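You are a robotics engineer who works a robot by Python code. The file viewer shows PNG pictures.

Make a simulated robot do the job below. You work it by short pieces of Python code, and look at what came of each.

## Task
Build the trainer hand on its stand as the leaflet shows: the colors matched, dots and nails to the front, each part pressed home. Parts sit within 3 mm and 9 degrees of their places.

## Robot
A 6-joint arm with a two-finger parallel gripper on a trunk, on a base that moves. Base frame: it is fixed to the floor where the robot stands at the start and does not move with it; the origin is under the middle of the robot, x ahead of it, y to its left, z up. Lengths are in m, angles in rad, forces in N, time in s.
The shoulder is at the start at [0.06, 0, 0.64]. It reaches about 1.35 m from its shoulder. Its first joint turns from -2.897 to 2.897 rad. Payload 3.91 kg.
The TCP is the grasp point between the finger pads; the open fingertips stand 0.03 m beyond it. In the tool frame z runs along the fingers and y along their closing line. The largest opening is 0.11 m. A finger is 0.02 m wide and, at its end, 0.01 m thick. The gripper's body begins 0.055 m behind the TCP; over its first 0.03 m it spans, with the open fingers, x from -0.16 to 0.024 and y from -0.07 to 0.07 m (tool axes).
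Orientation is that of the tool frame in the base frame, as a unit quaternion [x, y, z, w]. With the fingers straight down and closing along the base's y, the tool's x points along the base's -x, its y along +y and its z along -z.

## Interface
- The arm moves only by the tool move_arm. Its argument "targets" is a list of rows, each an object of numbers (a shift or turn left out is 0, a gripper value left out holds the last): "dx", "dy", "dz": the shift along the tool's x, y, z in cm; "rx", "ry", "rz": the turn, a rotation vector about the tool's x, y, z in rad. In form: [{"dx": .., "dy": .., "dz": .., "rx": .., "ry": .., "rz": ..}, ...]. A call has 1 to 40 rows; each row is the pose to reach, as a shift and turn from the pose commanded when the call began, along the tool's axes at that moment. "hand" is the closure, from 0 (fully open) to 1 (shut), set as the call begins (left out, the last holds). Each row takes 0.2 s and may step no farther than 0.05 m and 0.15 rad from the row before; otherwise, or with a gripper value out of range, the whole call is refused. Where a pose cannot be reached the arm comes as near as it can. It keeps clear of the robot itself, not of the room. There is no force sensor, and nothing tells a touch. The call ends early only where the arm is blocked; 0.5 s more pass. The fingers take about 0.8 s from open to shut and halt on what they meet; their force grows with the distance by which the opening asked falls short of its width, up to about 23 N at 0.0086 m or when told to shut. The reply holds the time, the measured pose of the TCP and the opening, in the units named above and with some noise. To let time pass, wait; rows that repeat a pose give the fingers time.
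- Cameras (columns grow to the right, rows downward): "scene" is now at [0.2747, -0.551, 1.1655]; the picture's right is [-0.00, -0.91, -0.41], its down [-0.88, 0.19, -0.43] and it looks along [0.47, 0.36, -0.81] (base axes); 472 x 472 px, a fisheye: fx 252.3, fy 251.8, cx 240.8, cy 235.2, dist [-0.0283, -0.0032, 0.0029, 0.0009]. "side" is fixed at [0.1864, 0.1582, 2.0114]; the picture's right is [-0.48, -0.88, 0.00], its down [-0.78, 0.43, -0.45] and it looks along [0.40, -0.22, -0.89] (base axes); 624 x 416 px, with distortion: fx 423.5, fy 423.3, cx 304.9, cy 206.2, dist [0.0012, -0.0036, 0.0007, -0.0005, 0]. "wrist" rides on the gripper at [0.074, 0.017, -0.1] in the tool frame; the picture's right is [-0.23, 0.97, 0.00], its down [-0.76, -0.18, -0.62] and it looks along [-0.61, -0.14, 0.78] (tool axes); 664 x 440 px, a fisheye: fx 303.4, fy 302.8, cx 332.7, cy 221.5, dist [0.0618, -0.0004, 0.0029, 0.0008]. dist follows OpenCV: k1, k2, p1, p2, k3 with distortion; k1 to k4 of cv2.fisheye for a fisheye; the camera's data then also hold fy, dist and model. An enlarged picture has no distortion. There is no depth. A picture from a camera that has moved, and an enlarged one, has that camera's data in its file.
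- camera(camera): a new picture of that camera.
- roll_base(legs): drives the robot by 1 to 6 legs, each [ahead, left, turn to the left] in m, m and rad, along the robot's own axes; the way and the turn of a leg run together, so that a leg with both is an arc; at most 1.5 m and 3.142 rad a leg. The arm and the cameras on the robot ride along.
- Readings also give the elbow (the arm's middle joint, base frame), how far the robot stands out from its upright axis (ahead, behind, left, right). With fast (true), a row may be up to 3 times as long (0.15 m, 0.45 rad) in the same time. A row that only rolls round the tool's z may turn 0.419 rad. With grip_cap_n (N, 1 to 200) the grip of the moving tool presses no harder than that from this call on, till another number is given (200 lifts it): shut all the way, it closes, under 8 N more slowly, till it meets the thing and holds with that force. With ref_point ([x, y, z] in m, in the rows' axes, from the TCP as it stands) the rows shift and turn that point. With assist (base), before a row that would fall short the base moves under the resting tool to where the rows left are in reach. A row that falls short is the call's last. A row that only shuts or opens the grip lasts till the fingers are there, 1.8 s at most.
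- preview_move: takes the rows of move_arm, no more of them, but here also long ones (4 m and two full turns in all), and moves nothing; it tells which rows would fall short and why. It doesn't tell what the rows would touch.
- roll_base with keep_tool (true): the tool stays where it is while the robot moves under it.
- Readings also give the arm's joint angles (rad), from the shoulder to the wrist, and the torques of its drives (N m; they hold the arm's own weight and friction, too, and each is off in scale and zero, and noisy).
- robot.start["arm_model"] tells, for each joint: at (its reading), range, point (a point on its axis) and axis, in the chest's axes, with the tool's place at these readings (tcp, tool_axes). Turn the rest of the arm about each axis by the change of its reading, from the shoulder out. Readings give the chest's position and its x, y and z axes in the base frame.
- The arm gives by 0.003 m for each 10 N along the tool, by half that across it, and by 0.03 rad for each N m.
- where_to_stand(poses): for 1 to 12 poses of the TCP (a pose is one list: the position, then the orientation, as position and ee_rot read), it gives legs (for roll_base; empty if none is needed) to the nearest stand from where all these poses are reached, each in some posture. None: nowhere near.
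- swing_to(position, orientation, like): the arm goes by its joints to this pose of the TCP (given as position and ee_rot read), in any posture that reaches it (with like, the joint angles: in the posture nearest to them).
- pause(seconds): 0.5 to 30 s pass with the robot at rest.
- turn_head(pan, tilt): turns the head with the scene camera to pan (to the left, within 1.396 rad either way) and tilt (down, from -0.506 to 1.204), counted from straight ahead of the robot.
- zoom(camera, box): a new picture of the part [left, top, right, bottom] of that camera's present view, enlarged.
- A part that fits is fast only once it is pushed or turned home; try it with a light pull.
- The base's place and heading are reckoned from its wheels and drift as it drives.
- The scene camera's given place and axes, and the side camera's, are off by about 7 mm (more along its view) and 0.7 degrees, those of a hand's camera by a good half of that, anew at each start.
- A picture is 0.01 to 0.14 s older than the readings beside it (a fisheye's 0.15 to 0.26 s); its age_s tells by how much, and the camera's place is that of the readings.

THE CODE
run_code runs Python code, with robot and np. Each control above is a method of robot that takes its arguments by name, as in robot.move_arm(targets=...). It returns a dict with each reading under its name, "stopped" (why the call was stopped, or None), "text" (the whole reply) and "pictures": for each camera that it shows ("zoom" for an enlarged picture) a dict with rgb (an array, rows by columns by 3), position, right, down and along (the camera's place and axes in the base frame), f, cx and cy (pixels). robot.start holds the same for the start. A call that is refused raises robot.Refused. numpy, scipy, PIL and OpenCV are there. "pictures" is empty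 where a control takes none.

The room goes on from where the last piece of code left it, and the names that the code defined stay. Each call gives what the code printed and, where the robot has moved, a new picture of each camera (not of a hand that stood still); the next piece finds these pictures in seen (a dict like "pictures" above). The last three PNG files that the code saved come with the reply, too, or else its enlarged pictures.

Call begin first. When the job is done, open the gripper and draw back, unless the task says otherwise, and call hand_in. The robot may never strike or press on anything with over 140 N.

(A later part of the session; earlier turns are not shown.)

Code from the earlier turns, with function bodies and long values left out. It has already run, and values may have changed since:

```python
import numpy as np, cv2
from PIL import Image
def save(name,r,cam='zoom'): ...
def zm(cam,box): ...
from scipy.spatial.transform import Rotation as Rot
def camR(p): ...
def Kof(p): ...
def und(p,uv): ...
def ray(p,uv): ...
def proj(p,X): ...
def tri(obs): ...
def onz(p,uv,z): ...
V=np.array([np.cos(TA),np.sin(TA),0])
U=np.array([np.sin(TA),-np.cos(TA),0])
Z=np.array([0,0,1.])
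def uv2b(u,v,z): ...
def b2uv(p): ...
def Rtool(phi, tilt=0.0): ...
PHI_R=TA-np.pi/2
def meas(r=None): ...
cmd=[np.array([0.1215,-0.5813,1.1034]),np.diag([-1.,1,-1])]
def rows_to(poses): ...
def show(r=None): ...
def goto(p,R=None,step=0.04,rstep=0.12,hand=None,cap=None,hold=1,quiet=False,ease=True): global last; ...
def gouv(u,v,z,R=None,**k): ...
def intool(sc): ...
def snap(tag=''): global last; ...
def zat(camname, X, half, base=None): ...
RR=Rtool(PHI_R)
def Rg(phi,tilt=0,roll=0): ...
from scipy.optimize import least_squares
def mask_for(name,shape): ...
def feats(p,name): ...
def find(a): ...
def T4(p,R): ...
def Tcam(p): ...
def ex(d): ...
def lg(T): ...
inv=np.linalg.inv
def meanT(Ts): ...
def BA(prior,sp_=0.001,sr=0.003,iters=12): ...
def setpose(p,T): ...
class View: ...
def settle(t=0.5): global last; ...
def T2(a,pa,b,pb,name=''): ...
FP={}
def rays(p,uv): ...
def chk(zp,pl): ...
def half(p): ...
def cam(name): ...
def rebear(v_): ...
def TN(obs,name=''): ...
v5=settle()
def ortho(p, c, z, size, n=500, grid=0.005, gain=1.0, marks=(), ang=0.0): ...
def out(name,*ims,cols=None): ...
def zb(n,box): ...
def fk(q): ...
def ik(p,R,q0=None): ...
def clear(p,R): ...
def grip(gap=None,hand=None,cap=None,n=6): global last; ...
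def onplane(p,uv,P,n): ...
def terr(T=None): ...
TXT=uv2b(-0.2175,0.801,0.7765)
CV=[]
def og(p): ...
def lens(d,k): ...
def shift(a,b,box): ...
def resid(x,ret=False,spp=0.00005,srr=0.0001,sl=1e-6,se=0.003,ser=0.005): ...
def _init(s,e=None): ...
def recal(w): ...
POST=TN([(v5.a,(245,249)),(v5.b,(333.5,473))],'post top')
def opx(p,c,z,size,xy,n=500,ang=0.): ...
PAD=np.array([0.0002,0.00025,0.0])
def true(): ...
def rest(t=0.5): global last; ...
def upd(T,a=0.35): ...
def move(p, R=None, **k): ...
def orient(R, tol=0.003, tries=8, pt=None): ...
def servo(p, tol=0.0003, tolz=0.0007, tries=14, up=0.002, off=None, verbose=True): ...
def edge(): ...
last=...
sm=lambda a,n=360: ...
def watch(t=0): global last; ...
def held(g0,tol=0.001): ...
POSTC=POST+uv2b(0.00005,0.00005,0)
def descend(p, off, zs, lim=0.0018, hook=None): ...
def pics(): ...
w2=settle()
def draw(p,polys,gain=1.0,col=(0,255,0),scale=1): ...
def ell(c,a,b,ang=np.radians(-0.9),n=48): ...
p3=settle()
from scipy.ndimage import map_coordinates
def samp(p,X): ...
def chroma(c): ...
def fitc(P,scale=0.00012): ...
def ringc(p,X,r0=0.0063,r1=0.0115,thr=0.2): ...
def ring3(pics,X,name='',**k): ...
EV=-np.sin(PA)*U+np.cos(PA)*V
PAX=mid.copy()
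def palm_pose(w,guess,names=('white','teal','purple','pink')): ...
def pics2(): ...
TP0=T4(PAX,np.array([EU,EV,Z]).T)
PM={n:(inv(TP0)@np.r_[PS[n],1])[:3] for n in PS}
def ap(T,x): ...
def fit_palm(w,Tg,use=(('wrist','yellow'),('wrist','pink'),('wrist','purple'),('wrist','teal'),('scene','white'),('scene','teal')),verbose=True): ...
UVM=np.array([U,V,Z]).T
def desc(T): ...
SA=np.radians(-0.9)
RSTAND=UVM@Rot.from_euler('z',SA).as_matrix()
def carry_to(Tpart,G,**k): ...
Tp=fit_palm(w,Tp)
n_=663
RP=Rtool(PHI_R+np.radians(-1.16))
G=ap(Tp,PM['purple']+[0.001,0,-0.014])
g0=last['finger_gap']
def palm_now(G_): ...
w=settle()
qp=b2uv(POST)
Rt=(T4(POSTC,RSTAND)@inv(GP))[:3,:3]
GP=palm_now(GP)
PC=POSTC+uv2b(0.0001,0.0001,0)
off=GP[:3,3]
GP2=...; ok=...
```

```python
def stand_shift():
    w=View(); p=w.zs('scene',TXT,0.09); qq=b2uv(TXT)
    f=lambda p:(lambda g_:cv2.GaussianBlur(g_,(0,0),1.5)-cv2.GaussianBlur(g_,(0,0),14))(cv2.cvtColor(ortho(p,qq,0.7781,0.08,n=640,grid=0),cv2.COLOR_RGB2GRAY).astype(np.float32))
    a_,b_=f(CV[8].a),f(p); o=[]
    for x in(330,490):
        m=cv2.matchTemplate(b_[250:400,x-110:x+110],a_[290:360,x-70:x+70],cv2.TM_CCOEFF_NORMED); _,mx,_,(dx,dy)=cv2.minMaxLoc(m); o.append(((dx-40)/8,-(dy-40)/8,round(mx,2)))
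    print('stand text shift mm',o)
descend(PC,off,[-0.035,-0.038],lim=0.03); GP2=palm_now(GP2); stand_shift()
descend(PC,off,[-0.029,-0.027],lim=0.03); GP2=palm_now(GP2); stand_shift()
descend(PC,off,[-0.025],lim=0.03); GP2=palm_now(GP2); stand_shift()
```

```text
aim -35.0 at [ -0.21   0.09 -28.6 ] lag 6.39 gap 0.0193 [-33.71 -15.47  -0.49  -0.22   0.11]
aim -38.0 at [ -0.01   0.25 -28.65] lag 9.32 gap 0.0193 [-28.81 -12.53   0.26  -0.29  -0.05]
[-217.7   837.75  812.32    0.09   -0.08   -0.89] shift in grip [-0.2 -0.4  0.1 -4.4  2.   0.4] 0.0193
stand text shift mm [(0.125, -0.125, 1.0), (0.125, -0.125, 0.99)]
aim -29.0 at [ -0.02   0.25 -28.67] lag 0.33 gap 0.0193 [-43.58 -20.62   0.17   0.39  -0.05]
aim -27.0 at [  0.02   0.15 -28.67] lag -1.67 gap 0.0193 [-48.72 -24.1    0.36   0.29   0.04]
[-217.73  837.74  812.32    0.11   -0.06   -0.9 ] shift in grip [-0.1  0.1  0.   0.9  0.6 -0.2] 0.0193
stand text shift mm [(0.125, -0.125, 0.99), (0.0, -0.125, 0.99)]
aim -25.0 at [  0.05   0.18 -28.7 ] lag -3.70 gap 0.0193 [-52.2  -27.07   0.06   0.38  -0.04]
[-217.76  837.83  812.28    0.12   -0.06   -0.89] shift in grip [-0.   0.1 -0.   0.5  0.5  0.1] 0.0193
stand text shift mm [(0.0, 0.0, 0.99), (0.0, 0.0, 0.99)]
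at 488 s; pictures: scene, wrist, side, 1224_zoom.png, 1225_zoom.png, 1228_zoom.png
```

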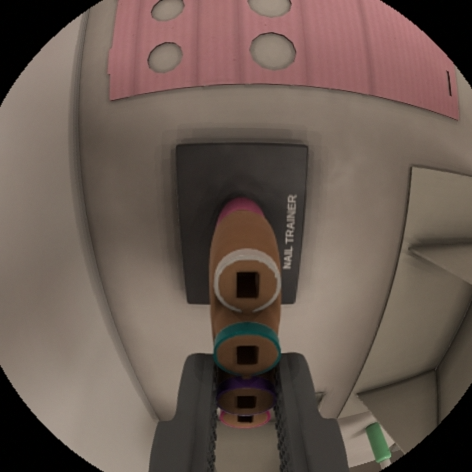

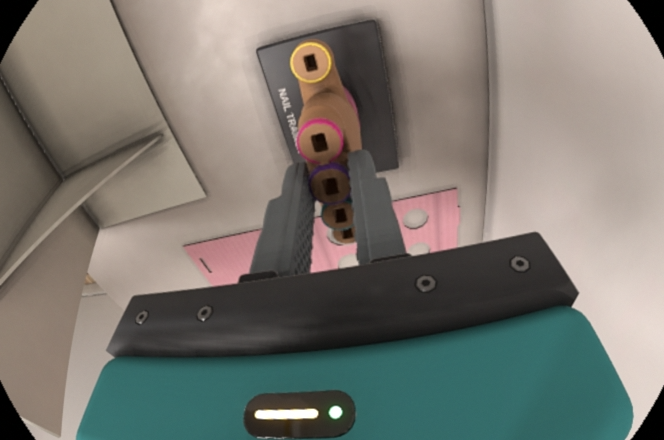

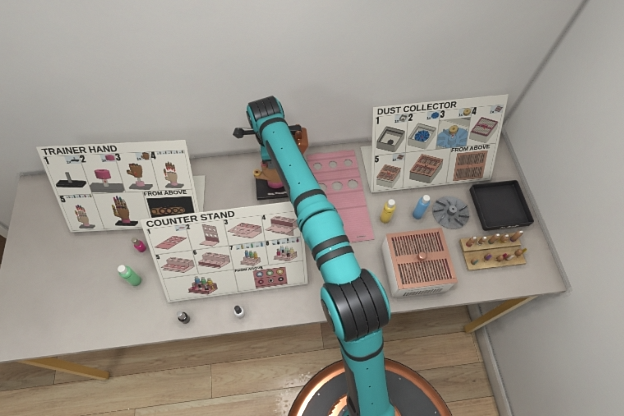

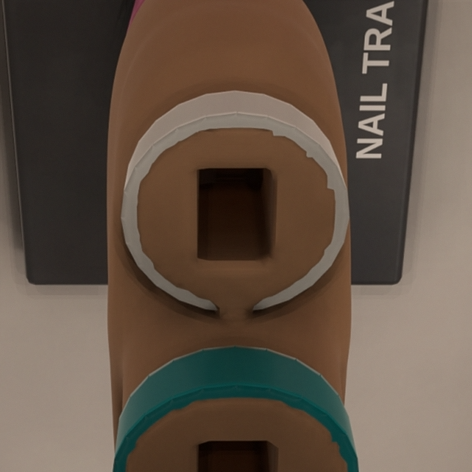

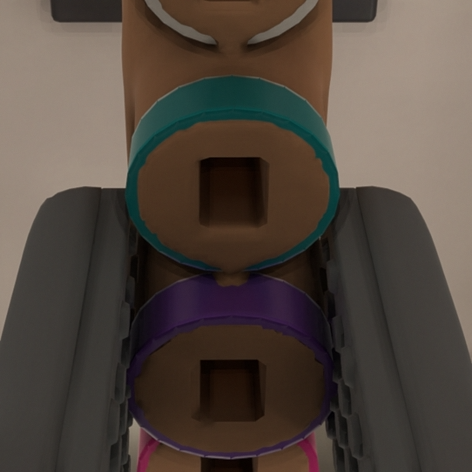

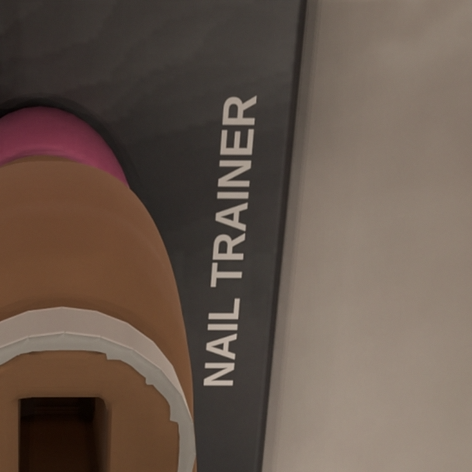

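```python
descend(PC,off,[-0.0287],lim=0.03)
grip(0.036,n=6); goto(cmd[0]+Z*0.035,step=0.008,quiet=True)
w=settle(); TPS=fit_palm(w,w.T@T4([0,0,0.035],np.eye(3))@GP2); print(desc(TPS))
import os; fl=sorted(os.listdir('.')); print(len(fl),[f for f in fl if f[:3] in('386','387','388','389','390')][:12])
cb=uv2b(-0.3381,0.8272,0.7597); ct=cb+Z*0.0342; an=np.radians(108.5)
A_=draw(v5.e,[ell(cb,0.0275,0.0188,an),ell(ct-Z*0.001,0.028,0.0193,an)],1.4,scale=1.4)
c0=POSTC.copy(); c0[2]=0.7779; 
B_=draw(w2.a,[ell(c0,0.0275,0.0188),ell(c0+Z*0.0332,0.028,0.0193)],1.4,scale=1.4)
out('o1.png',A_,B_)
```

```text
aim -28.7 at [  0.05   0.18 -28.7 ] lag 0.00 gap 0.0193 [-44.82 -21.73   0.26   0.4    0.11]
t=490.5 uvz [-0.2286  0.8361  0.9315] err(mm uvz) [-2.1325 -2.5684  0.7573] rot err [ 0.0009 -0.0003  0.0001] gap 0.0364 stopped None
res [0.01 0.03 0.02 0.02 0.02 0.02] inl [0.98, 0.91, 0.99, 0.91, 0.92, 0.92] r [9.86, 9.11, 9.19, 8.8, 8.1, 8.81]
[-217.78  837.78  812.32    0.08   -0.04   -0.89]
10 []
at 493 s; pictures: scene, wrist, side, o1.png
```

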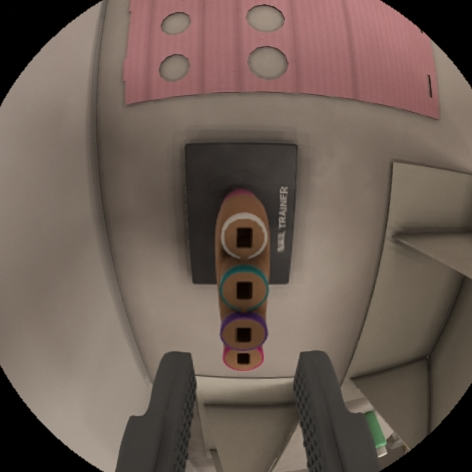

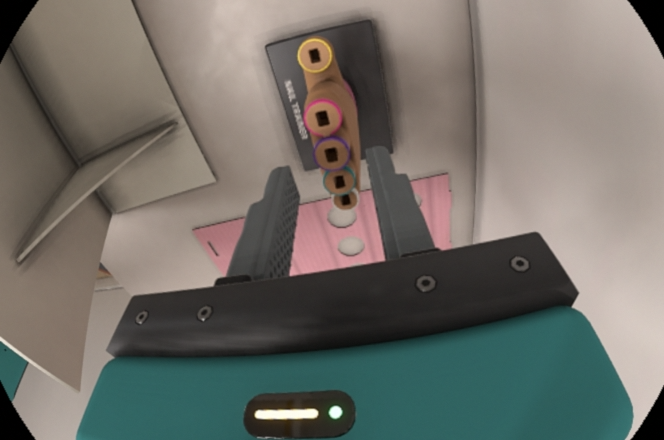

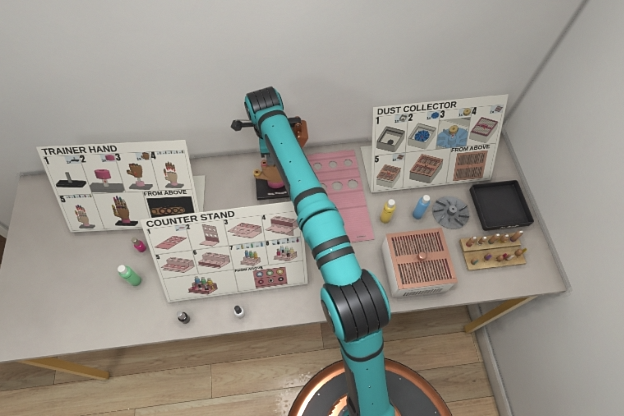

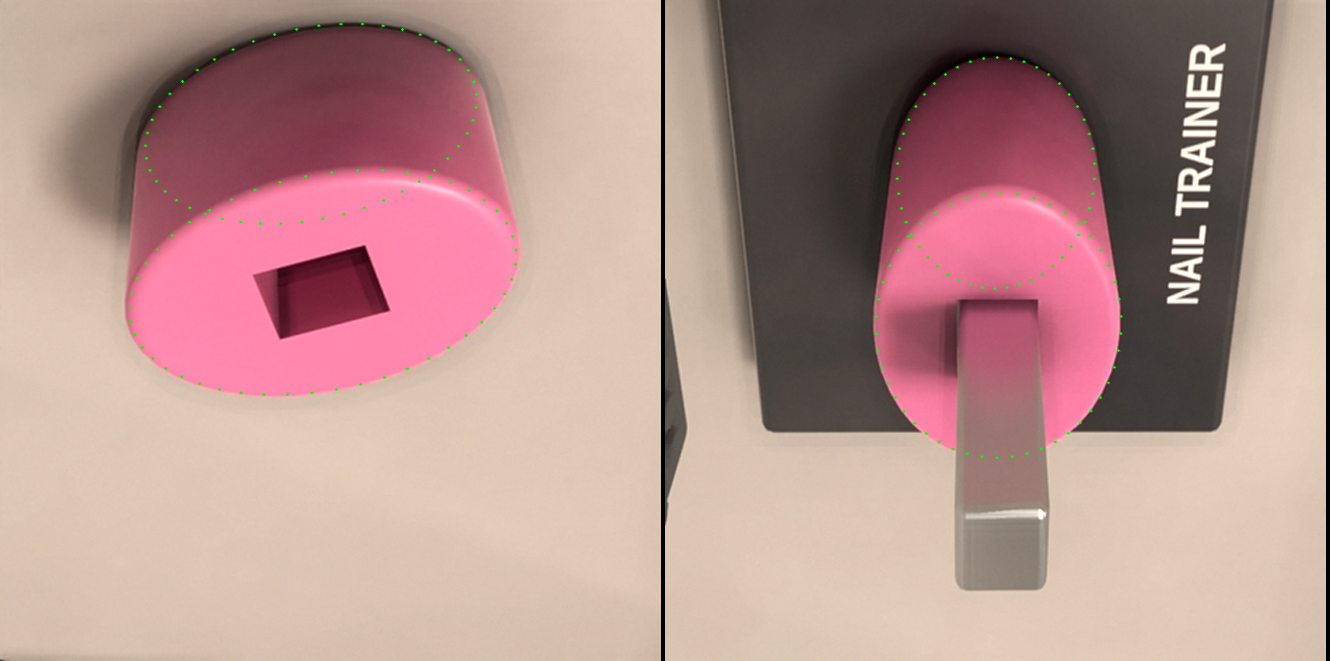

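```python
print(fl)
for f in fl:
    if os.path.isdir(f):
        L=sorted(os.listdir(f)); print(f,len(L),L[:5],L[-5:])
```

```text
['.link', '.mark', '.new', '.shown', 'now.json', 'o0.png', 'o1.png', 'o2.png', 'pics', 'printed.txt']
.link 2529 ['answer0', 'answer1', 'answer10', 'answer100', 'answer1000'] ['out7', 'out8', 'out9', 'pid', 'up']
.shown 216 ['001_0.jpg', '001_0.png', '001_1.jpg', '001_1.png', '001_2.jpg'] ['055_8.png', '055_9.jpg', '055_9.png', '056_0.jpg', '056_0.png']
pics 1630 ['000_scene.json', '000_scene.png', '000_side.json', '000_side.png', '000_wrist.json'] ['997_scene.png', '998_wrist.json', '998_wrist.png', '999_zoom.json', '999_zoom.png']
at 493 s; pictures: none, as the robot has not moved
```

```python
import json
def load(n,kind='zoom'):
    d=json.load(open('pics/%03d_%s.json'%(n,kind))); d={k:(np.array(x) if isinstance(x,list) else x) for k,x in d.items()}
    d['rgb']=np.array(Image.open('pics/%03d_%s.png'%(n,kind)).convert('RGB')); return d
for n in range(365,520):
    if os.path.exists('pics/%03d_zoom.json'%n):
        d=load(n); print(n,d['rgb'].shape[:2],b2uv(d['position']).round(3),d['f'])
```

```text
369 (472, 472) [-0.143  0.806  0.93 ] 1041.2
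370 (664, 664) [-0.291  0.825  1.001] 1886.0
378 (472, 472) [-0.361  0.896  0.919] 846.9
379 (664, 664) [-0.333  0.751  0.992] 1754.7
397 (414, 624) [-0.216  0.115  2.011] 2188.7
399 (414, 624) [-0.216  0.115  2.011] 4381.9
413 (414, 624) [-0.216  0.115  2.011] 4381.9
419 (472, 472) [-0.362  0.899  0.836] 357.4
420 (664, 664) [-0.334  0.753  0.909] 1487.7
427 (472, 472) [-0.176  0.835  0.955] 357.8
428 (664, 664) [-0.325  0.855  1.026] 1487.7
429 (472, 472) [-0.176  0.835  0.955] 1457.7
430 (664, 664) [-0.325  0.855  1.026] 2477.0
437 (472, 472) [-0.364  0.897  0.95 ] 667.1
438 (664, 664) [-0.334  0.752  1.024] 1300.3
496 (664, 664) [-0.375  0.756  0.904] 1610.2
497 (472, 472) [-0.375  0.904  0.831] 439.1
499 (664, 664) [-0.375  0.756  0.903] 1610.2
500 (472, 472) [-0.374  0.904  0.83 ] 439.1
503 (664, 664) [-0.375  0.756  0.903] 1610.2
504 (472, 472) [-0.374  0.904  0.83 ] 439.1
507 (664, 664) [-0.375  0.756  0.903] 1610.2
508 (472, 472) [-0.374  0.904  0.83 ] 439.1
511 (414, 624) [-0.216  0.115  2.011] 4381.9
514 (664, 664) [-0.376  0.756  0.906] 1610.2
515 (472, 472) [-0.374  0.904  0.834] 439.1
518 (664, 664) [-0.376  0.756  0.906] 1610.2
519 (472, 472) [-0.374  0.904  0.833] 439.1
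at 493 s; pictures: none, as the robot has not moved
```

```python
def cufftex(n,c,an):
    p=load(n); 
    # centre on the hole: search the dark blob in a coarse plan view
    im=ortho(p,c,0.7938,0.07,n=500,grid=0,ang=an).astype(np.float32)
    g_=im[...,0]; dark=(g_<0.8*np.median(g_[150:350,130:370]))[170:330,170:330]; yy,xx=np.nonzero(dark); dx,dy=(xx.min()+xx.max())/2+170-249.5,(yy.min()+yy.max())/2+170-249.5
    im=cv2.warpAffine(im,np.float32([[1,0,-dx],[0,1,-dy]]),(500,500))
    yy,xx=(np.mgrid[:500,:500]-249.5)*0.14; m=(((xx/25.5)**2+(yy/16.8)**2<1)&~((abs(xx)<9.5)&(abs(yy)<7.5))).astype(np.float32)
    L=np.log(im.sum(2)+1); bl=lambda s:cv2.GaussianBlur(L*m,(0,0),s)/(cv2.GaussianBlur(m,(0,0),s)+1e-6)
    return (bl(4)-bl(22))*m,m
TX=[cufftex(n,c,np.radians(a)) for n,c,a in((378,(-0.3381,0.8272),108.5),(379,(-0.3381,0.8272),108.5),(420,(-0.3381,0.8272),108.5),(437,(-0.3659,0.8291),96.7),(438,(-0.3659,0.8291),96.7),(496,(-0.3659,0.8291),96.7))]
out('o1.png',*[np.repeat(np.clip(128+t*9000,0,255).astype(np.uint8)[100:400,:,None],3,2) for t,m in TX],cols=3)
cc=lambda a,b:round(float((a*b).sum()/np.sqrt((a*a).sum()*(b*b).sum())),2)
for i,j in((0,1),(3,4),(0,3),(1,4),(2,5),(1,3),(0,4)):
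    a_,b_=TX[i][0],TX[j][0]; print(i,j,'same',cc(a_,b_),'yaw180',cc(a_,b_[::-1,::-1]),'mirror',cc(a_,b_[::-1]),cc(a_,b_[:,::-1]))
```

```text
0 1 same 0.57 yaw180 -0.27 mirror -0.09 0.14
3 4 same 0.46 yaw180 -0.45 mirror -0.17 0.03
0 3 same 0.38 yaw180 0.11 mirror 0.41 0.24
1 4 same 0.47 yaw180 -0.52 mirror -0.09 0.08
2 5 same 0.19 yaw180 0.15 mirror 0.14 0.17
1 3 same 0.33 yaw180 -0.32 mirror -0.05 0.07
0 4 same 0.26 yaw180 -0.41 mirror 0.09 -0.1
at 493 s; pictures: o1.png
```

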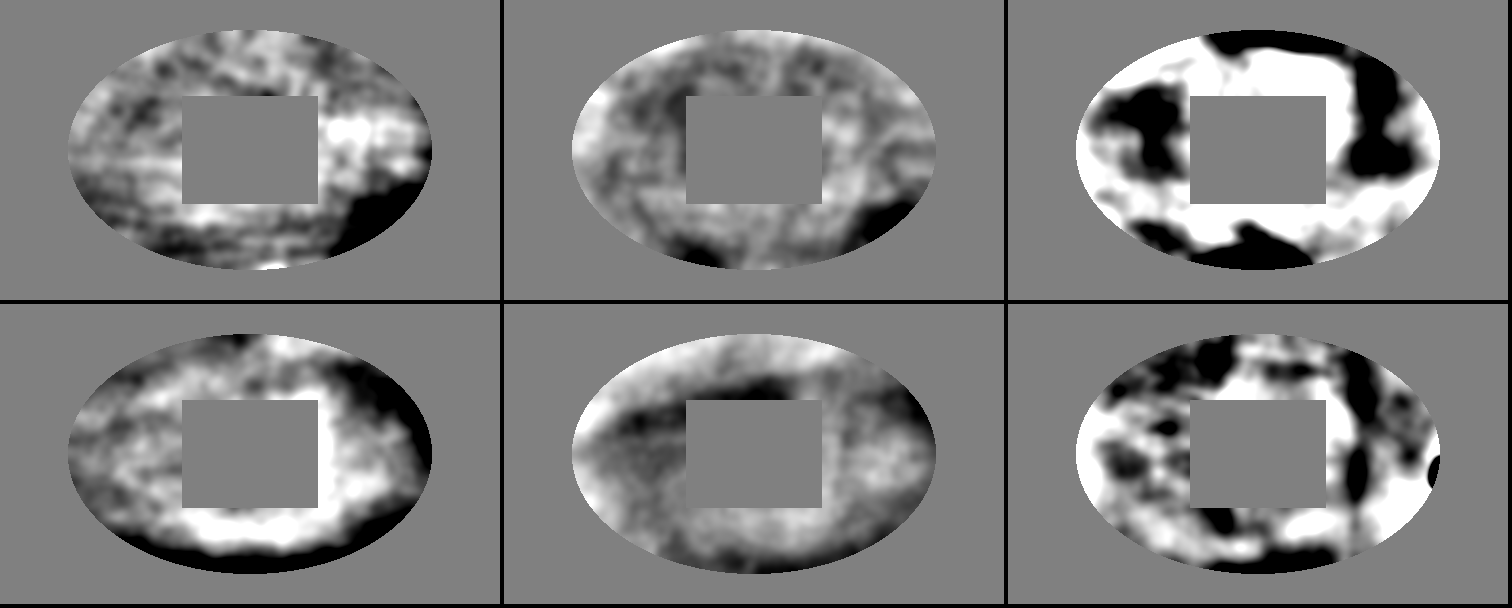

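```python
def oldview(n):
    k=n
    while not os.path.exists('pics/%03d_wrist.json'%k): k-=1
    e=dict(wrist=half(load(k,'wrist')),scene=half(load(k-1,'scene'))); vv=View(e); p=load(n); nm='wrist' if p['rgb'].shape[0]==664 else 'scene'
    return setpose(p,vv.C[nm]@inv(Tcam(e[nm]))@Tcam(p))
ims=[]
for n,c,a in((379,(-0.3381,0.8272),108.5),(438,(-0.3659,0.8291),96.7)):
    p=oldview(n); c3=uv2b(c[0],c[1],0.7597); an=np.radians(a); e1=np.cos(an)*U+np.sin(an)*V; e2=np.cross(Z,e1)
    # elevation of the far wall of the hole (the plane e1=+8.25 mm)
    ss=np.linspace(-0.008,0.008,320); hh=np.linspace(0.038,-0.006,880)
    im=samp(p,c3+0.00825*e1+ss[None,:,None]*e2+hh[:,None,None]*Z); im=np.clip((im/255)**0.6*330,0,255).astype(np.uint8).copy()
    for h in(0,0.001,0.002,0.034): y=int(round((0.038-h)/0.00005)); cv2.line(im,(0,y),(25,y),(0,255,0),1); cv2.line(im,(295,y),(319,y),(0,255,0),1)
    ims.append(im)
out('o1.png',*ims)
```

```text
at 493 s; pictures: o1.png
```

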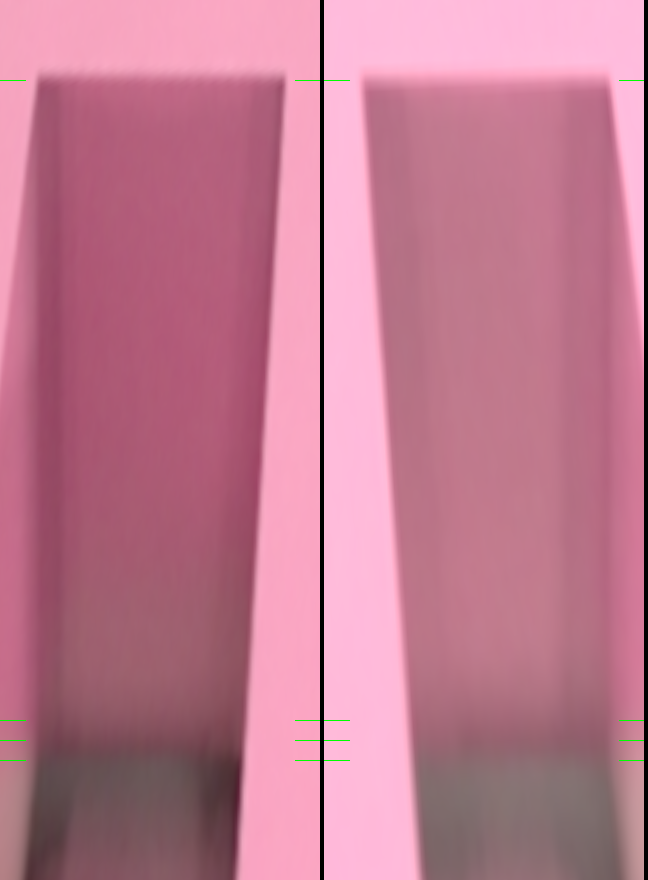

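```python
SOCK={n:ap(TPS,PM[n]) for n in PM}; print({n:(b2uv(x)*1000).round(1) for n,x in SOCK.items()})
w.s=w.zs('wrist',SOCK['pink'],0.03); w.t=w.zs('scene',SOCK['white'],0.03)
qq=b2uv(SOCK['pink']); q2=b2uv(SOCK['white'])
out('o0.png',ortho(w.s,qq,qq[2],0.025,grid=0.0025,ang=SA),ortho(w.t,q2,q2[2],0.025,grid=0.0025,gain=1.4,ang=SA))
gouv(-0.228,0.838,1.10,RR,quiet=True)
gouv(0.05,0.62,1.10,quiet=True); gouv(0.40,0.53,1.0,quiet=True)
gouv(0.45,0.53,0.92,quiet=True,step=0.02)
r1=settle(); r1.a=r1.zs('scene',uv2b(0.49,0.544,0.81),0.09); r1.b=r1.zs('wrist',uv2b(0.45,0.544,0.81),0.12)
r1.w=zm('scene',[300,0,472,172]); r1.w=setpose(r1.w,r1.C['scene']@inv(Tcam(r1.raw['scene']))@Tcam(r1.w))
out('o1.png',r1.a['rgb'],r1.b['rgb'],r1.w['rgb'])
```

```text
{'white': array([-188.1,  837.2,  904.2]), 'teal': array([-207.6,  837.4,  912.2]), 'purple': array([-228.1,  837.8,  916.3]), 'pink': array([-248.6,  838.1,  912.3]), 'yellow': array([-276.2,  838.6,  862.5])}
at 502 s; pictures: scene, wrist, side, o0.png, o1.png
```

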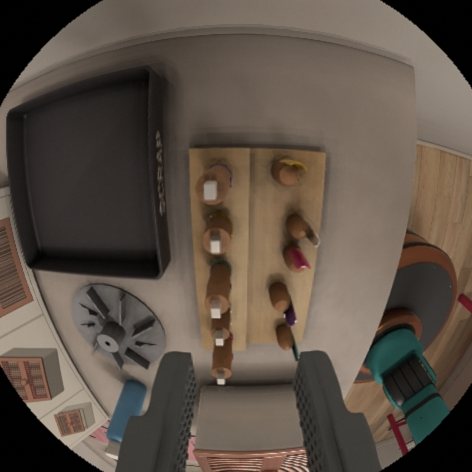

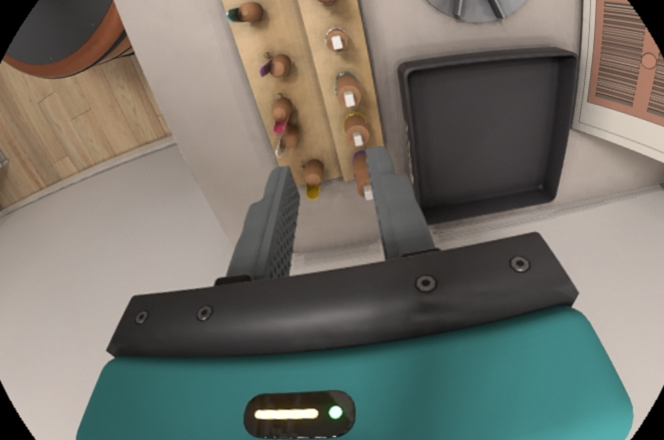

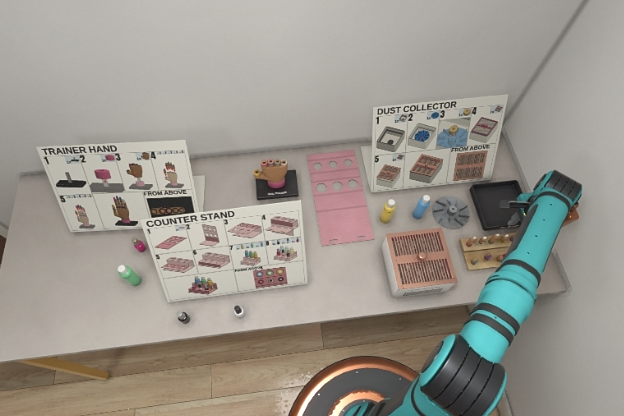

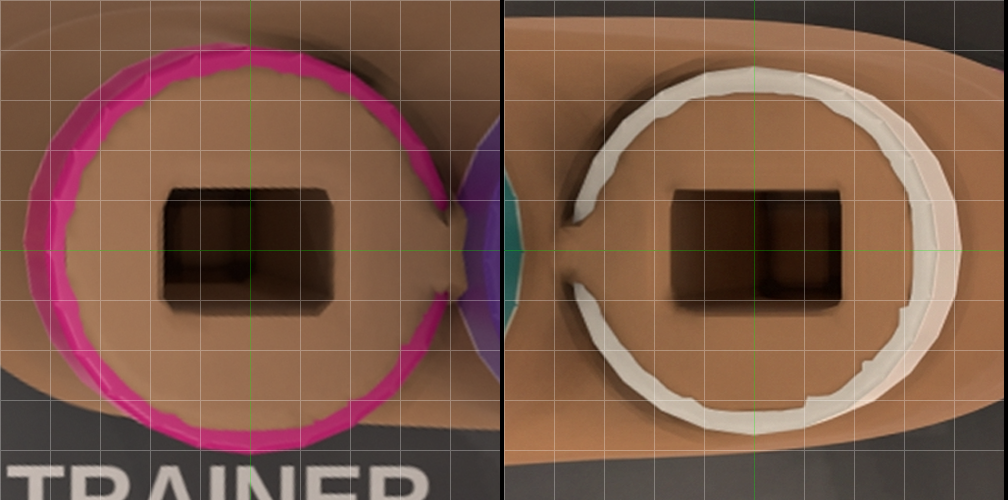

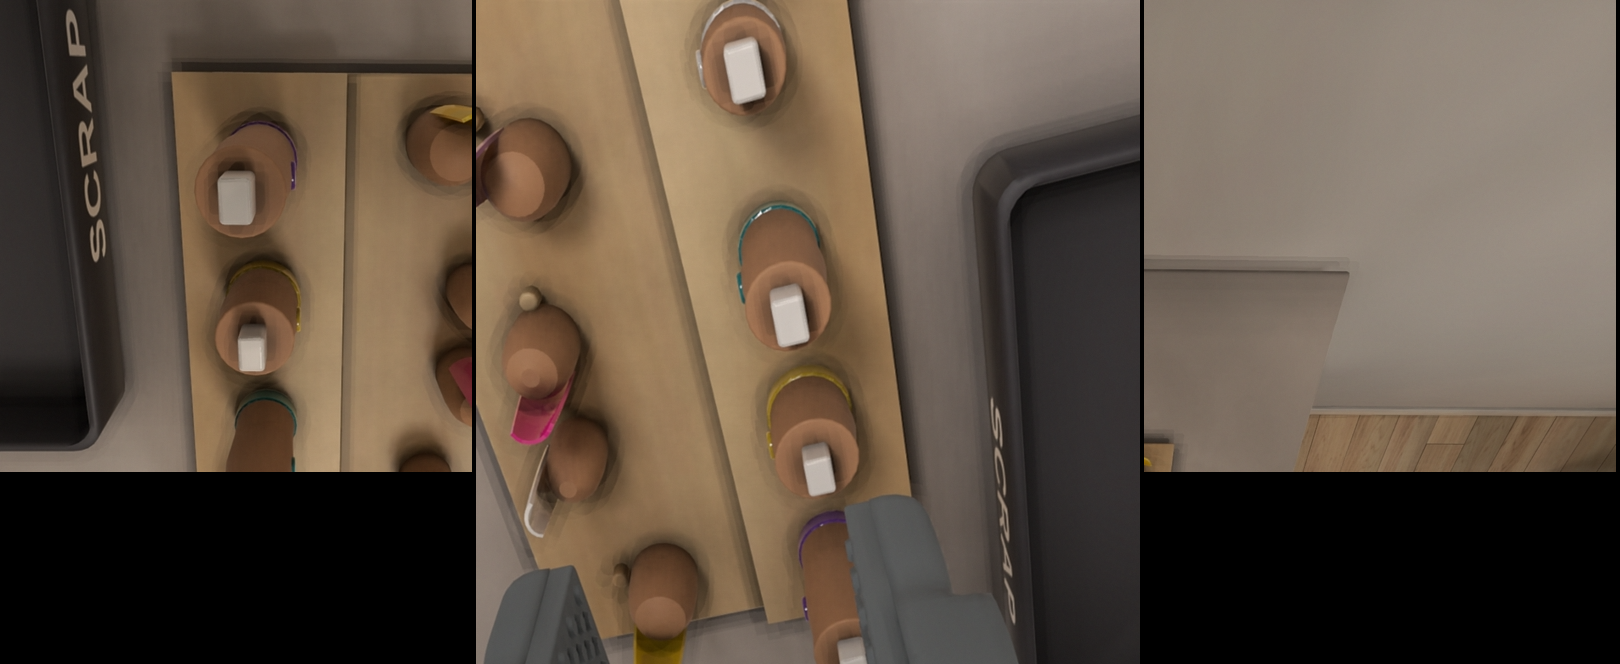

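```python
print('skirting foot',b2uv(onz(r1.w,(300,414.5),0)),'top',b2uv(onz(r1.w,(300,407.5),0.08)),'table edge',b2uv(onz(r1.w,(150,271),0.76)))
def peg(p,X,size=0.016,n=320,ang=0.):
    q=b2uv(X); im=ortho(p,q,q[2],size,n=n,grid=0,ang=ang); return im
gouv(0.41,0.544,0.90,quiet=True,step=0.02); grip(0.05,n=3)
r2=settle()
ims=[]; RZ={}
for n in('pink','white','teal','yellow','purple'):
    RZ[n]=(r2.zs('scene',FP[n],0.03),r2.zs('wrist',FP[n],0.03))
out('o1.png',*[ortho(RZ[n][k],b2uv(FP[n]),FP[n][2],0.024,n=300,grid=0.004,gain=1.2) for k in(0,1) for n in RZ],cols=5)
```

```text
skirting foot [ 0.621  -0.7456  0.    ] top [ 0.6332 -0.6281  0.08  ] table edge [0.6224 0.4035 0.76  ]
t=504.8 uvz [0.408  0.5448 0.9035] err(mm uvz) [-1.9976  0.7566  3.5   ] rot err [-0.0006  0.0044  0.0008] gap 0.0507 stopped None
at 505 s; pictures: scene, wrist, side, o1.png
```

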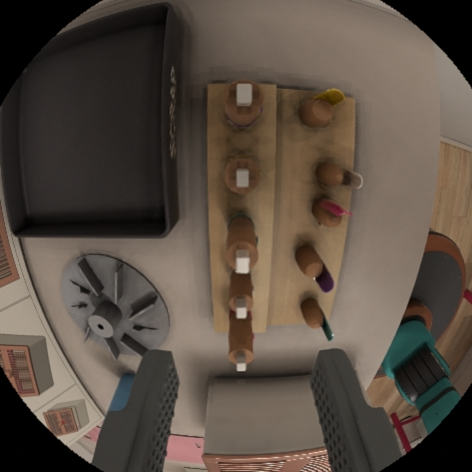

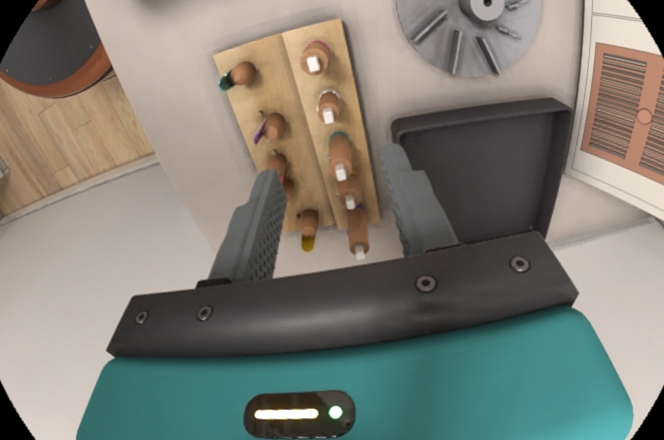

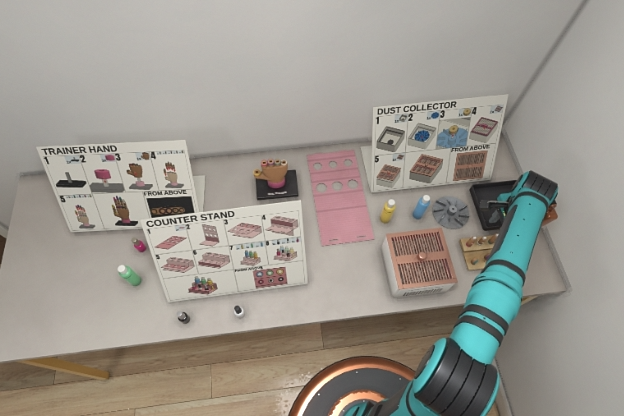

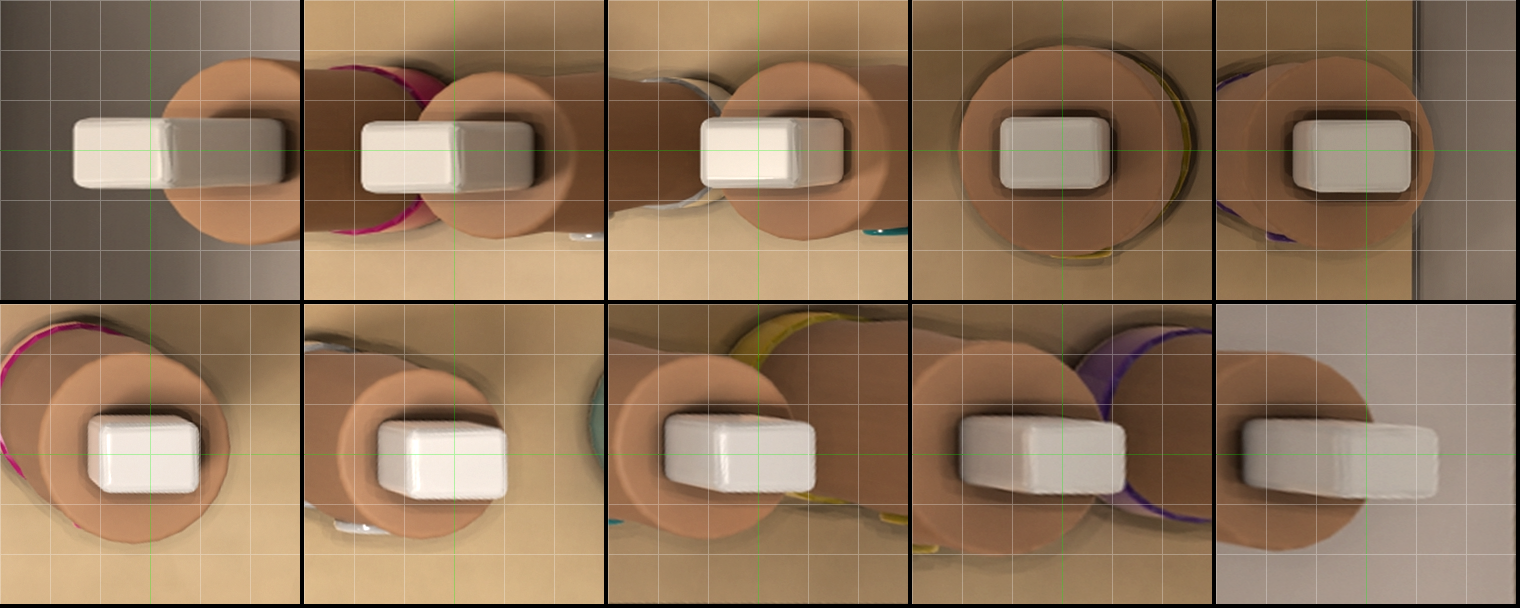

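```python
from scipy.spatial import ConvexHull
_sp=np.array([[np.cos(e)*np.cos(a),np.cos(e)*np.sin(a),np.sin(e)] for e in np.radians([0,22,45,68,90]) for a in np.radians([0,22,45,68,90])])
def rbox(a,b,z0,z1,r):
    o=[]
    for sx in(-1,1):
        for sy in(-1,1):
            o.append(_sp*[sx,sy,1]*r+[sx*(a/2-r),sy*(b/2-r),z1-r]); o.append(_sp[:5]*[sx,sy,0]*r+[sx*(a/2-r),sy*(b/2-r),z0])
    return np.vstack(o)
_t=np.linspace(0,2*np.pi,48,endpoint=False)
def circ(r,z): return np.c_[r*np.cos(_t),r*np.sin(_t),np.full(48,z)]
def pin(p,X):
    if '_R' not in p or p['_k'] is not p['right']: p['_R']=camR(p); p['_k']=p['right']
    c=(X-p['position'])@p['_R']; return c[:,:2]/c[:,2:]*p['f']+[p['cx'],p['cy']]
def apm(T,P): return P@T[:3,:3].T+T[:3,3]
def hullpts(p,P,keep=None,step=5.):
    x=pin(p,P); h=ConvexHull(x).vertices; o=[]; acc=0
    for i,j in zip(h,np.roll(h,-1)):
        d=x[j]-x[i]; L=np.linalg.norm(d)
        while acc<L:
            if keep is None or keep(i,j,acc/L): o.append((i,j,acc/L,d[1]/L,-d[0]/L))
            acc+=step
        acc-=L
    return np.array(o).reshape(-1,5)
def edges(p,x,nn,rng):
    if '_L' not in p:
        l=np.log(cv2.GaussianBlur(p['rgb'].astype(np.float32),(0,0),0.9)+8); m=l.mean(2,keepdims=True); p['_L']=np.concatenate([(l-m)*2.5,m],2)
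    s=np.arange(-rng,rng+0.01,0.5); tt=np.c_[-nn[:,1],nn[:,0]]; pr=0
    for o in(-1.5,0,1.5):
        c=x[:,None]+o*tt[:,None]+s[None,:,None]*nn[:,None]
        pr=pr+np.stack([map_coordinates(p['_L'][...,k],[c[...,1],c[...,0]],order=1,mode='nearest') for k in range(4)],-1)/3
    g_=np.linalg.norm(pr[:,4:]-pr[:,:-4],axis=-1); s=s[2:-2]; k=(g_*np.exp(-0.5*(s/(0.9*rng))**2)).argmax(1); k=np.clip(k,1,len(s)-2); i=np.arange(len(k))
    l,c,r=g_[i,k-1],g_[i,k],g_[i,k+1]; d=np.clip(0.5*(l-r)/np.minimum(l-2*c+r,-1e-6),-1,1)
    H,Wd=p['rgb'].shape[:2]; ins=(x[:,0]>3)&(x[:,1]>3)&(x[:,0]<Wd-4)&(x[:,1]<H-4)
    return s[k]+0.5*d,c*ins
def silfit(model,x0,sig,pics,occ=(),rngs=(0.0016,0.001,0.0006,0.0004,0.0004)):
    # model(x) -> list of (points in base frame, keep); occ: convex point sets that hide things
    x=np.array(x0,float); x0=x.copy(); sig=np.array(sig,float)
    for rng in rngs:
        M=model(x); D=[]
        for p in pics:
            oc=[pin(p,O)[ConvexHull(pin(p,O)).vertices].astype(np.float32) for O in occ]
            for m,(P,keep) in enumerate(M):
                sc=p['f']/((P.mean(0)-p['position'])@camR(p)[:,2]); h=hullpts(p,P,keep,max(3,0.0005*sc))
                if not len(h): continue
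                i,j,a,nn=h[:,0].astype(int),h[:,1].astype(int),h[:,2:3],h[:,3:]; y=pin(p,P[i]*(1-a)+P[j]*a)
                d,st=edges(p,y,nn,max(4,rng*sc)); ok=st>0.06
                for O in oc: ok&=np.array([cv2.pointPolygonTest(O,(float(u_),float(v_)),True)<-3 for u_,v_ in y])
                D.append((p,m,i[ok],j[ok],a[ok],nn[ok],(y+d[:,None]*nn)[ok],sc))
        def f(x):
            M=model(x); return np.concatenate([((pin(p,M[m][0][i]*(1-a)+M[m][0][j]*a)-e)*nn).sum(1)/sc/0.0001 for p,m,i,j,a,nn,e,sc in D if len(i)])
        cs=max(1.,rng/0.0004)
        s=least_squares(lambda y:np.r_[(lambda r:np.sign(r)*cs*np.sqrt(np.log1p((r/cs)**2)))(f(x0+y*sig))*0.5,y],(x-x0)/sig); x=x0+s.x*sig
    r=f(x); return x,float(np.mean(np.abs(r)<1.5)),D
def overlay(D,M,pics,gain=1.2,n=400):
    o=[]
    for p in pics:
        im=np.clip(p['rgb']*gain,0,255).astype(np.uint8); k=n/im.shape[0]; im=cv2.resize(im,(n,n),interpolation=cv2.INTER_AREA if k<1 else cv2.INTER_CUBIC)
        for p_,m,i,j,a,nn,e,sc in D:
            if p_ is p and len(i):
                for y in (pin(p,M[m][0][i]*(1-a)+M[m][0][j]*a)+0.5)*k-0.5: cv2.circle(im,(int(y[0]*16),int(y[1]*16)),9,(0,255,0),-1,cv2.LINE_AA,4)
        o.append(im)
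    return o
def Tuv(x): return T4(uv2b(*x[:3]),UVM@Rot.from_rotvec(x[3:6]).as_matrix())
def fmodel(T,d):
    L,rt,rr,pa,pb,ph,pr=d
    body=np.vstack([circ(rr,0.0004),circ(rr,0.003),circ(rt,L-0.0004),circ(rt-0.0004,L)])
    return [(apm(T,rbox(pa,pb,L,L+ph,pr)),None),(apm(T,body),lambda i,j,a:i<96 and j<96),(apm(T,body[96:]),None)]
FD={}; FT={}; ims=[]
RR0=dict(white=0.0085,teal=0.0093,purple=0.0096,pink=0.0095,yellow=0.0102)
for n in RZ:
    q=b2uv(FP[n]); L=q[2]+0.001-0.008-0.777; c=uv2b(q[0]-0.0005,q[1],0.805)
    pics=[r2.zs('scene',c,0.07),r2.zs('wrist',c,0.07)]
    md=lambda x:fmodel(Tuv(x[:6]),x[6:])
    x0=[q[0]-0.0006,q[1]-0.0002,0.777,0,0,0,L,RR0[n]-0.0015,RR0[n],0.0078,0.0056,0.008,0.0008]
    x,inl,D=silfit(md,x0,[.002,.002,.0003,.002,.002,.03,.002,.001,.001,.0002,.0002,.001,.0002],pics)
    FD[n]=x[6:]; FT[n]=Tuv(x[:6]); print(n,(x*1000).round(2),inl); ims+=overlay(D,md(x),pics)
out('o1.png',*ims[0::2],*ims[1::2],cols=5)
```

```text
pink [361.33 544.51 777.24   0.3    0.21   1.9   46.06   7.98   8.36   7.86   5.66   8.82   0.82] 0.8188405797101449
white [397.4  544.41 777.08  -0.09  -0.49   0.05  36.17   6.99   7.86   7.68   5.67   9.11   0.86] 0.8934426229508197
teal [433.06 544.34 776.73   0.42   5.39   4.22  48.43   7.67   8.02   7.71   5.64   9.13   0.86] 0.7692307692307693
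yellow [469.47 544.27 777.09   0.52   0.35   0.39  31.94   8.92   9.63   7.88   5.71   9.1    0.85] 0.810126582278481
purple [505.54 544.18 776.93   0.44   0.4   -2.99  51.97   8.23   9.11   7.83   5.71   9.15   0.85] 0.9047619047619048
at 505 s; pictures: none, as the robot has not moved
```

View /workdir/runs/start0/o1.png

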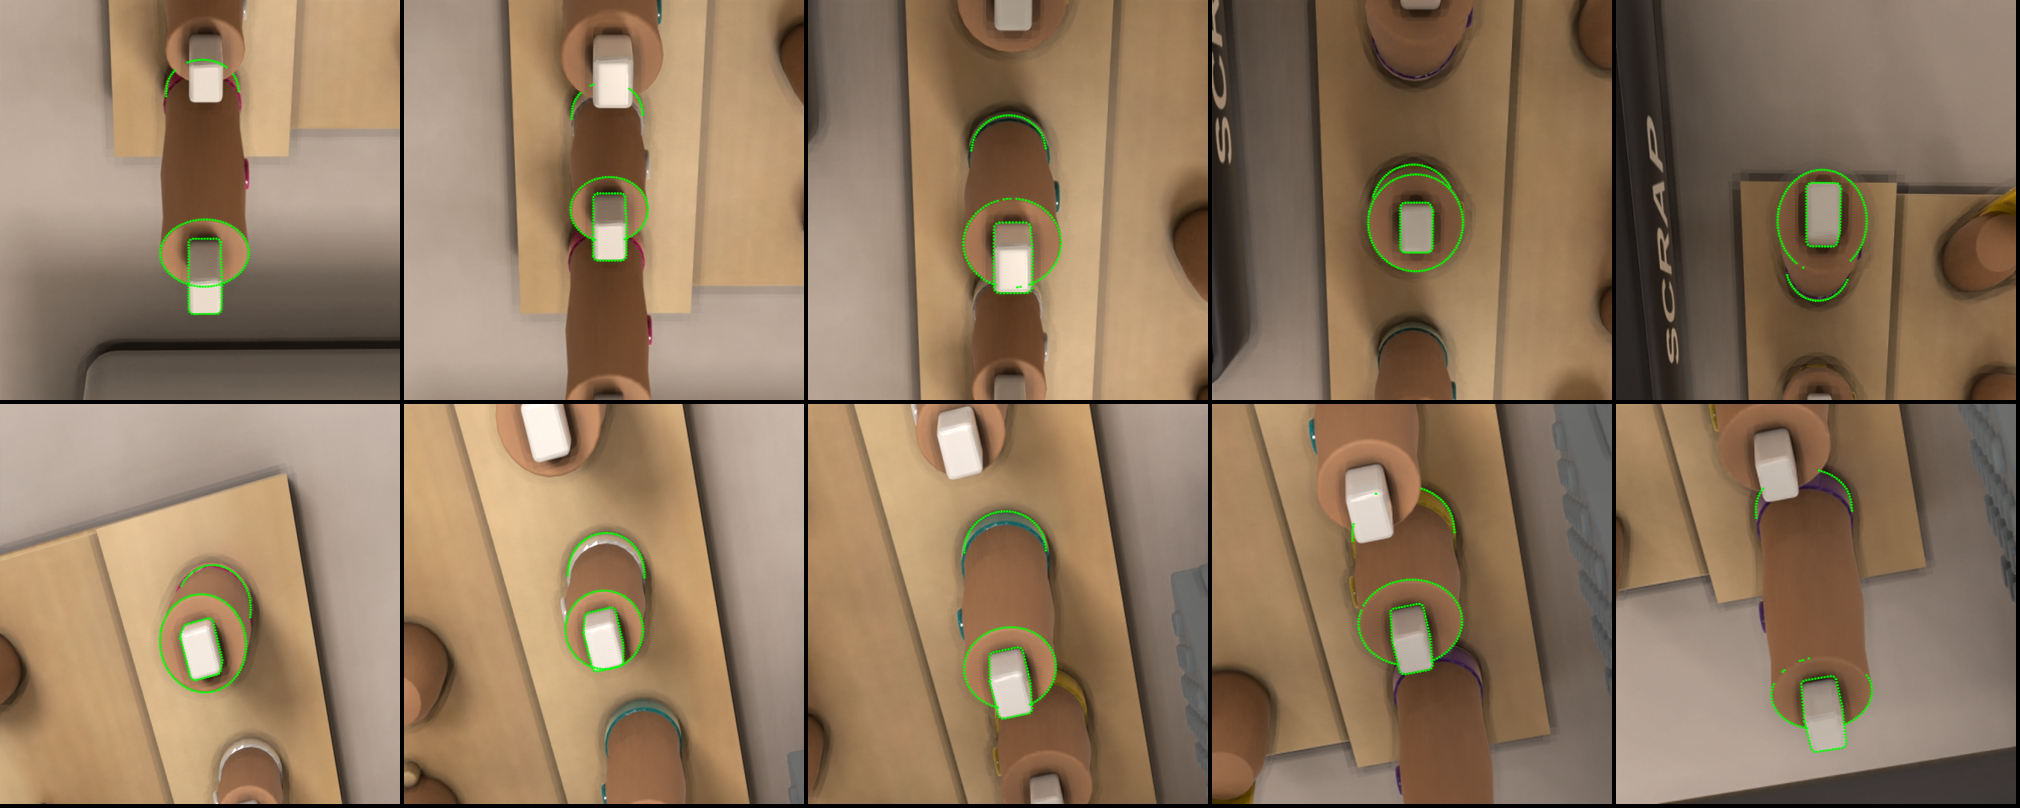

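```python
for n,(L,rt,rr) in dict(pink=(46,7.98,8.8),white=(36,6.99,7.85),teal=(48,7.67,8.5),yellow=(32,8.92,9.68),purple=(52,8.23,9.1)).items():
    FD[n]=np.array([L,rt,rr,7.8,5.68,9.1,0.85])/1000
def pads(w,gap):
    o=[]
    for sg in(-1,1):
        o.append(w.base(np.array([[x,sg*y,z] for x in(-0.0105,0.0105) for y in(gap/2-0.0002,gap/2+0.014) for z in(-0.05,0.0305)])+PAD))
    return o
def fit_finger(n,Tg,sig=(.001,.001,.001,.02,.02,.03),name=None,rngs=(0.0014,0.0009,0.0006,0.0004,0.0004),w=None):
    w=w or View(); L=FD[n][0]; c=ap(Tg,[0,0,L*0.6]); pics=[w.zs('scene',c,L+0.012),w.zs('wrist',c,L+0.004)]
    # rotations are about the shoulder
    S_=T4([0,0,L],np.eye(3)); pose=lambda x:Tg@S_@ex(x)@inv(S_); md=lambda x:fmodel(pose(x),FD[n])
    x,inl,D=silfit(md,np.zeros(6),sig,pics,occ=pads(w,last['finger_gap']),rngs=rngs); T=pose(x)
    print(n,desc(T),'change',(x*1000).round(1),'inl %.2f'%inl,'gap',last['finger_gap'])
    OV.extend(overlay(D,md(x),pics,gain=1.4,n=380)); return T,inv(w.T)@T
OV=[]
def flush(name='o0.png'):
    out(name,*OV[-8:][0::2],*OV[-8:][1::2],cols=len(OV[-8:])//2); OV.clear()
def pick_finger(n):
    L=FD[n][0]; T0=FT[n]; dep=0.45*L-0.003; T0=T4(T0[:3,3],UVM)
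    G=ap(T0,[0,0,L-dep]); R=Rtool(PHI_R)
    move(G+Z*(0.03+dep+0.03),R,step=0.02); grip(0.034,n=3); orient(R,tol=0.004)
    Tf,_=fit_finger(n,T0,sig=(.001,.001,.0005,.002,.002,.03)); G=ap(Tf,[0,0,L-dep])
    servo(G+Z*0.012,off=PAD+[0,0,0.03],tol=0.0012,tolz=0.002)
    servo(G,off=PAD+[0,0,0.03],tol=0.0004,tolz=0.0008,tries=10)
    grip(hand=1,cap=15,n=8); g0=last['finger_gap']; rest()
    Tf,GF=fit_finger(n,Tf)
    goto(cmd[0]+Z*0.016,step=0.002,quiet=True); T=rest(); held(g0)
    Tf,GF=fit_finger(n,T@GF); return GF,g0
GF,g0=pick_finger('yellow'); flush()
```

```text
t=507.8 uvz [0.47   0.5441 0.8709] err(mm uvz) [ 0.0969 -1.4774  3.1921] rot err [ 0.0044  0.0006 -0.002 ] gap 0.0342 stopped None
orient 0 [-4.1  2.1 -0.1]
yellow [469.35 544.21 777.11   0.05   0.08  -0.03] change [-0.1 -0.1  0.   1.   1.3 -0.6] inl 0.84 gap 0.0342
servo 0 err uvz [-0.1   0.67 -1.17]
servo 8 err uvz [-0.07  0.04 -0.37]
t=528.0 uvz [0.4701 0.5457 0.8273] err(mm uvz) [-0.2097  1.2738  1.7309] rot err [ 0.0005  0.0028 -0.002 ] gap 0.017 stopped None
yellow [470.13 544.64 777.05   0.26  -0.01  -0.1 ] change [ 0.7  0.3 -0.1  3.5 -1.6 -1.2] inl 0.83 gap 0.017
yellow [469.8  543.78 792.38   0.44   0.07  -0.09] change [-0.  -0.   0.1  2.8  1.7  0.3] inl 0.74 gap 0.017
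at 532 s; pictures: scene, wrist, side, o0.png
```

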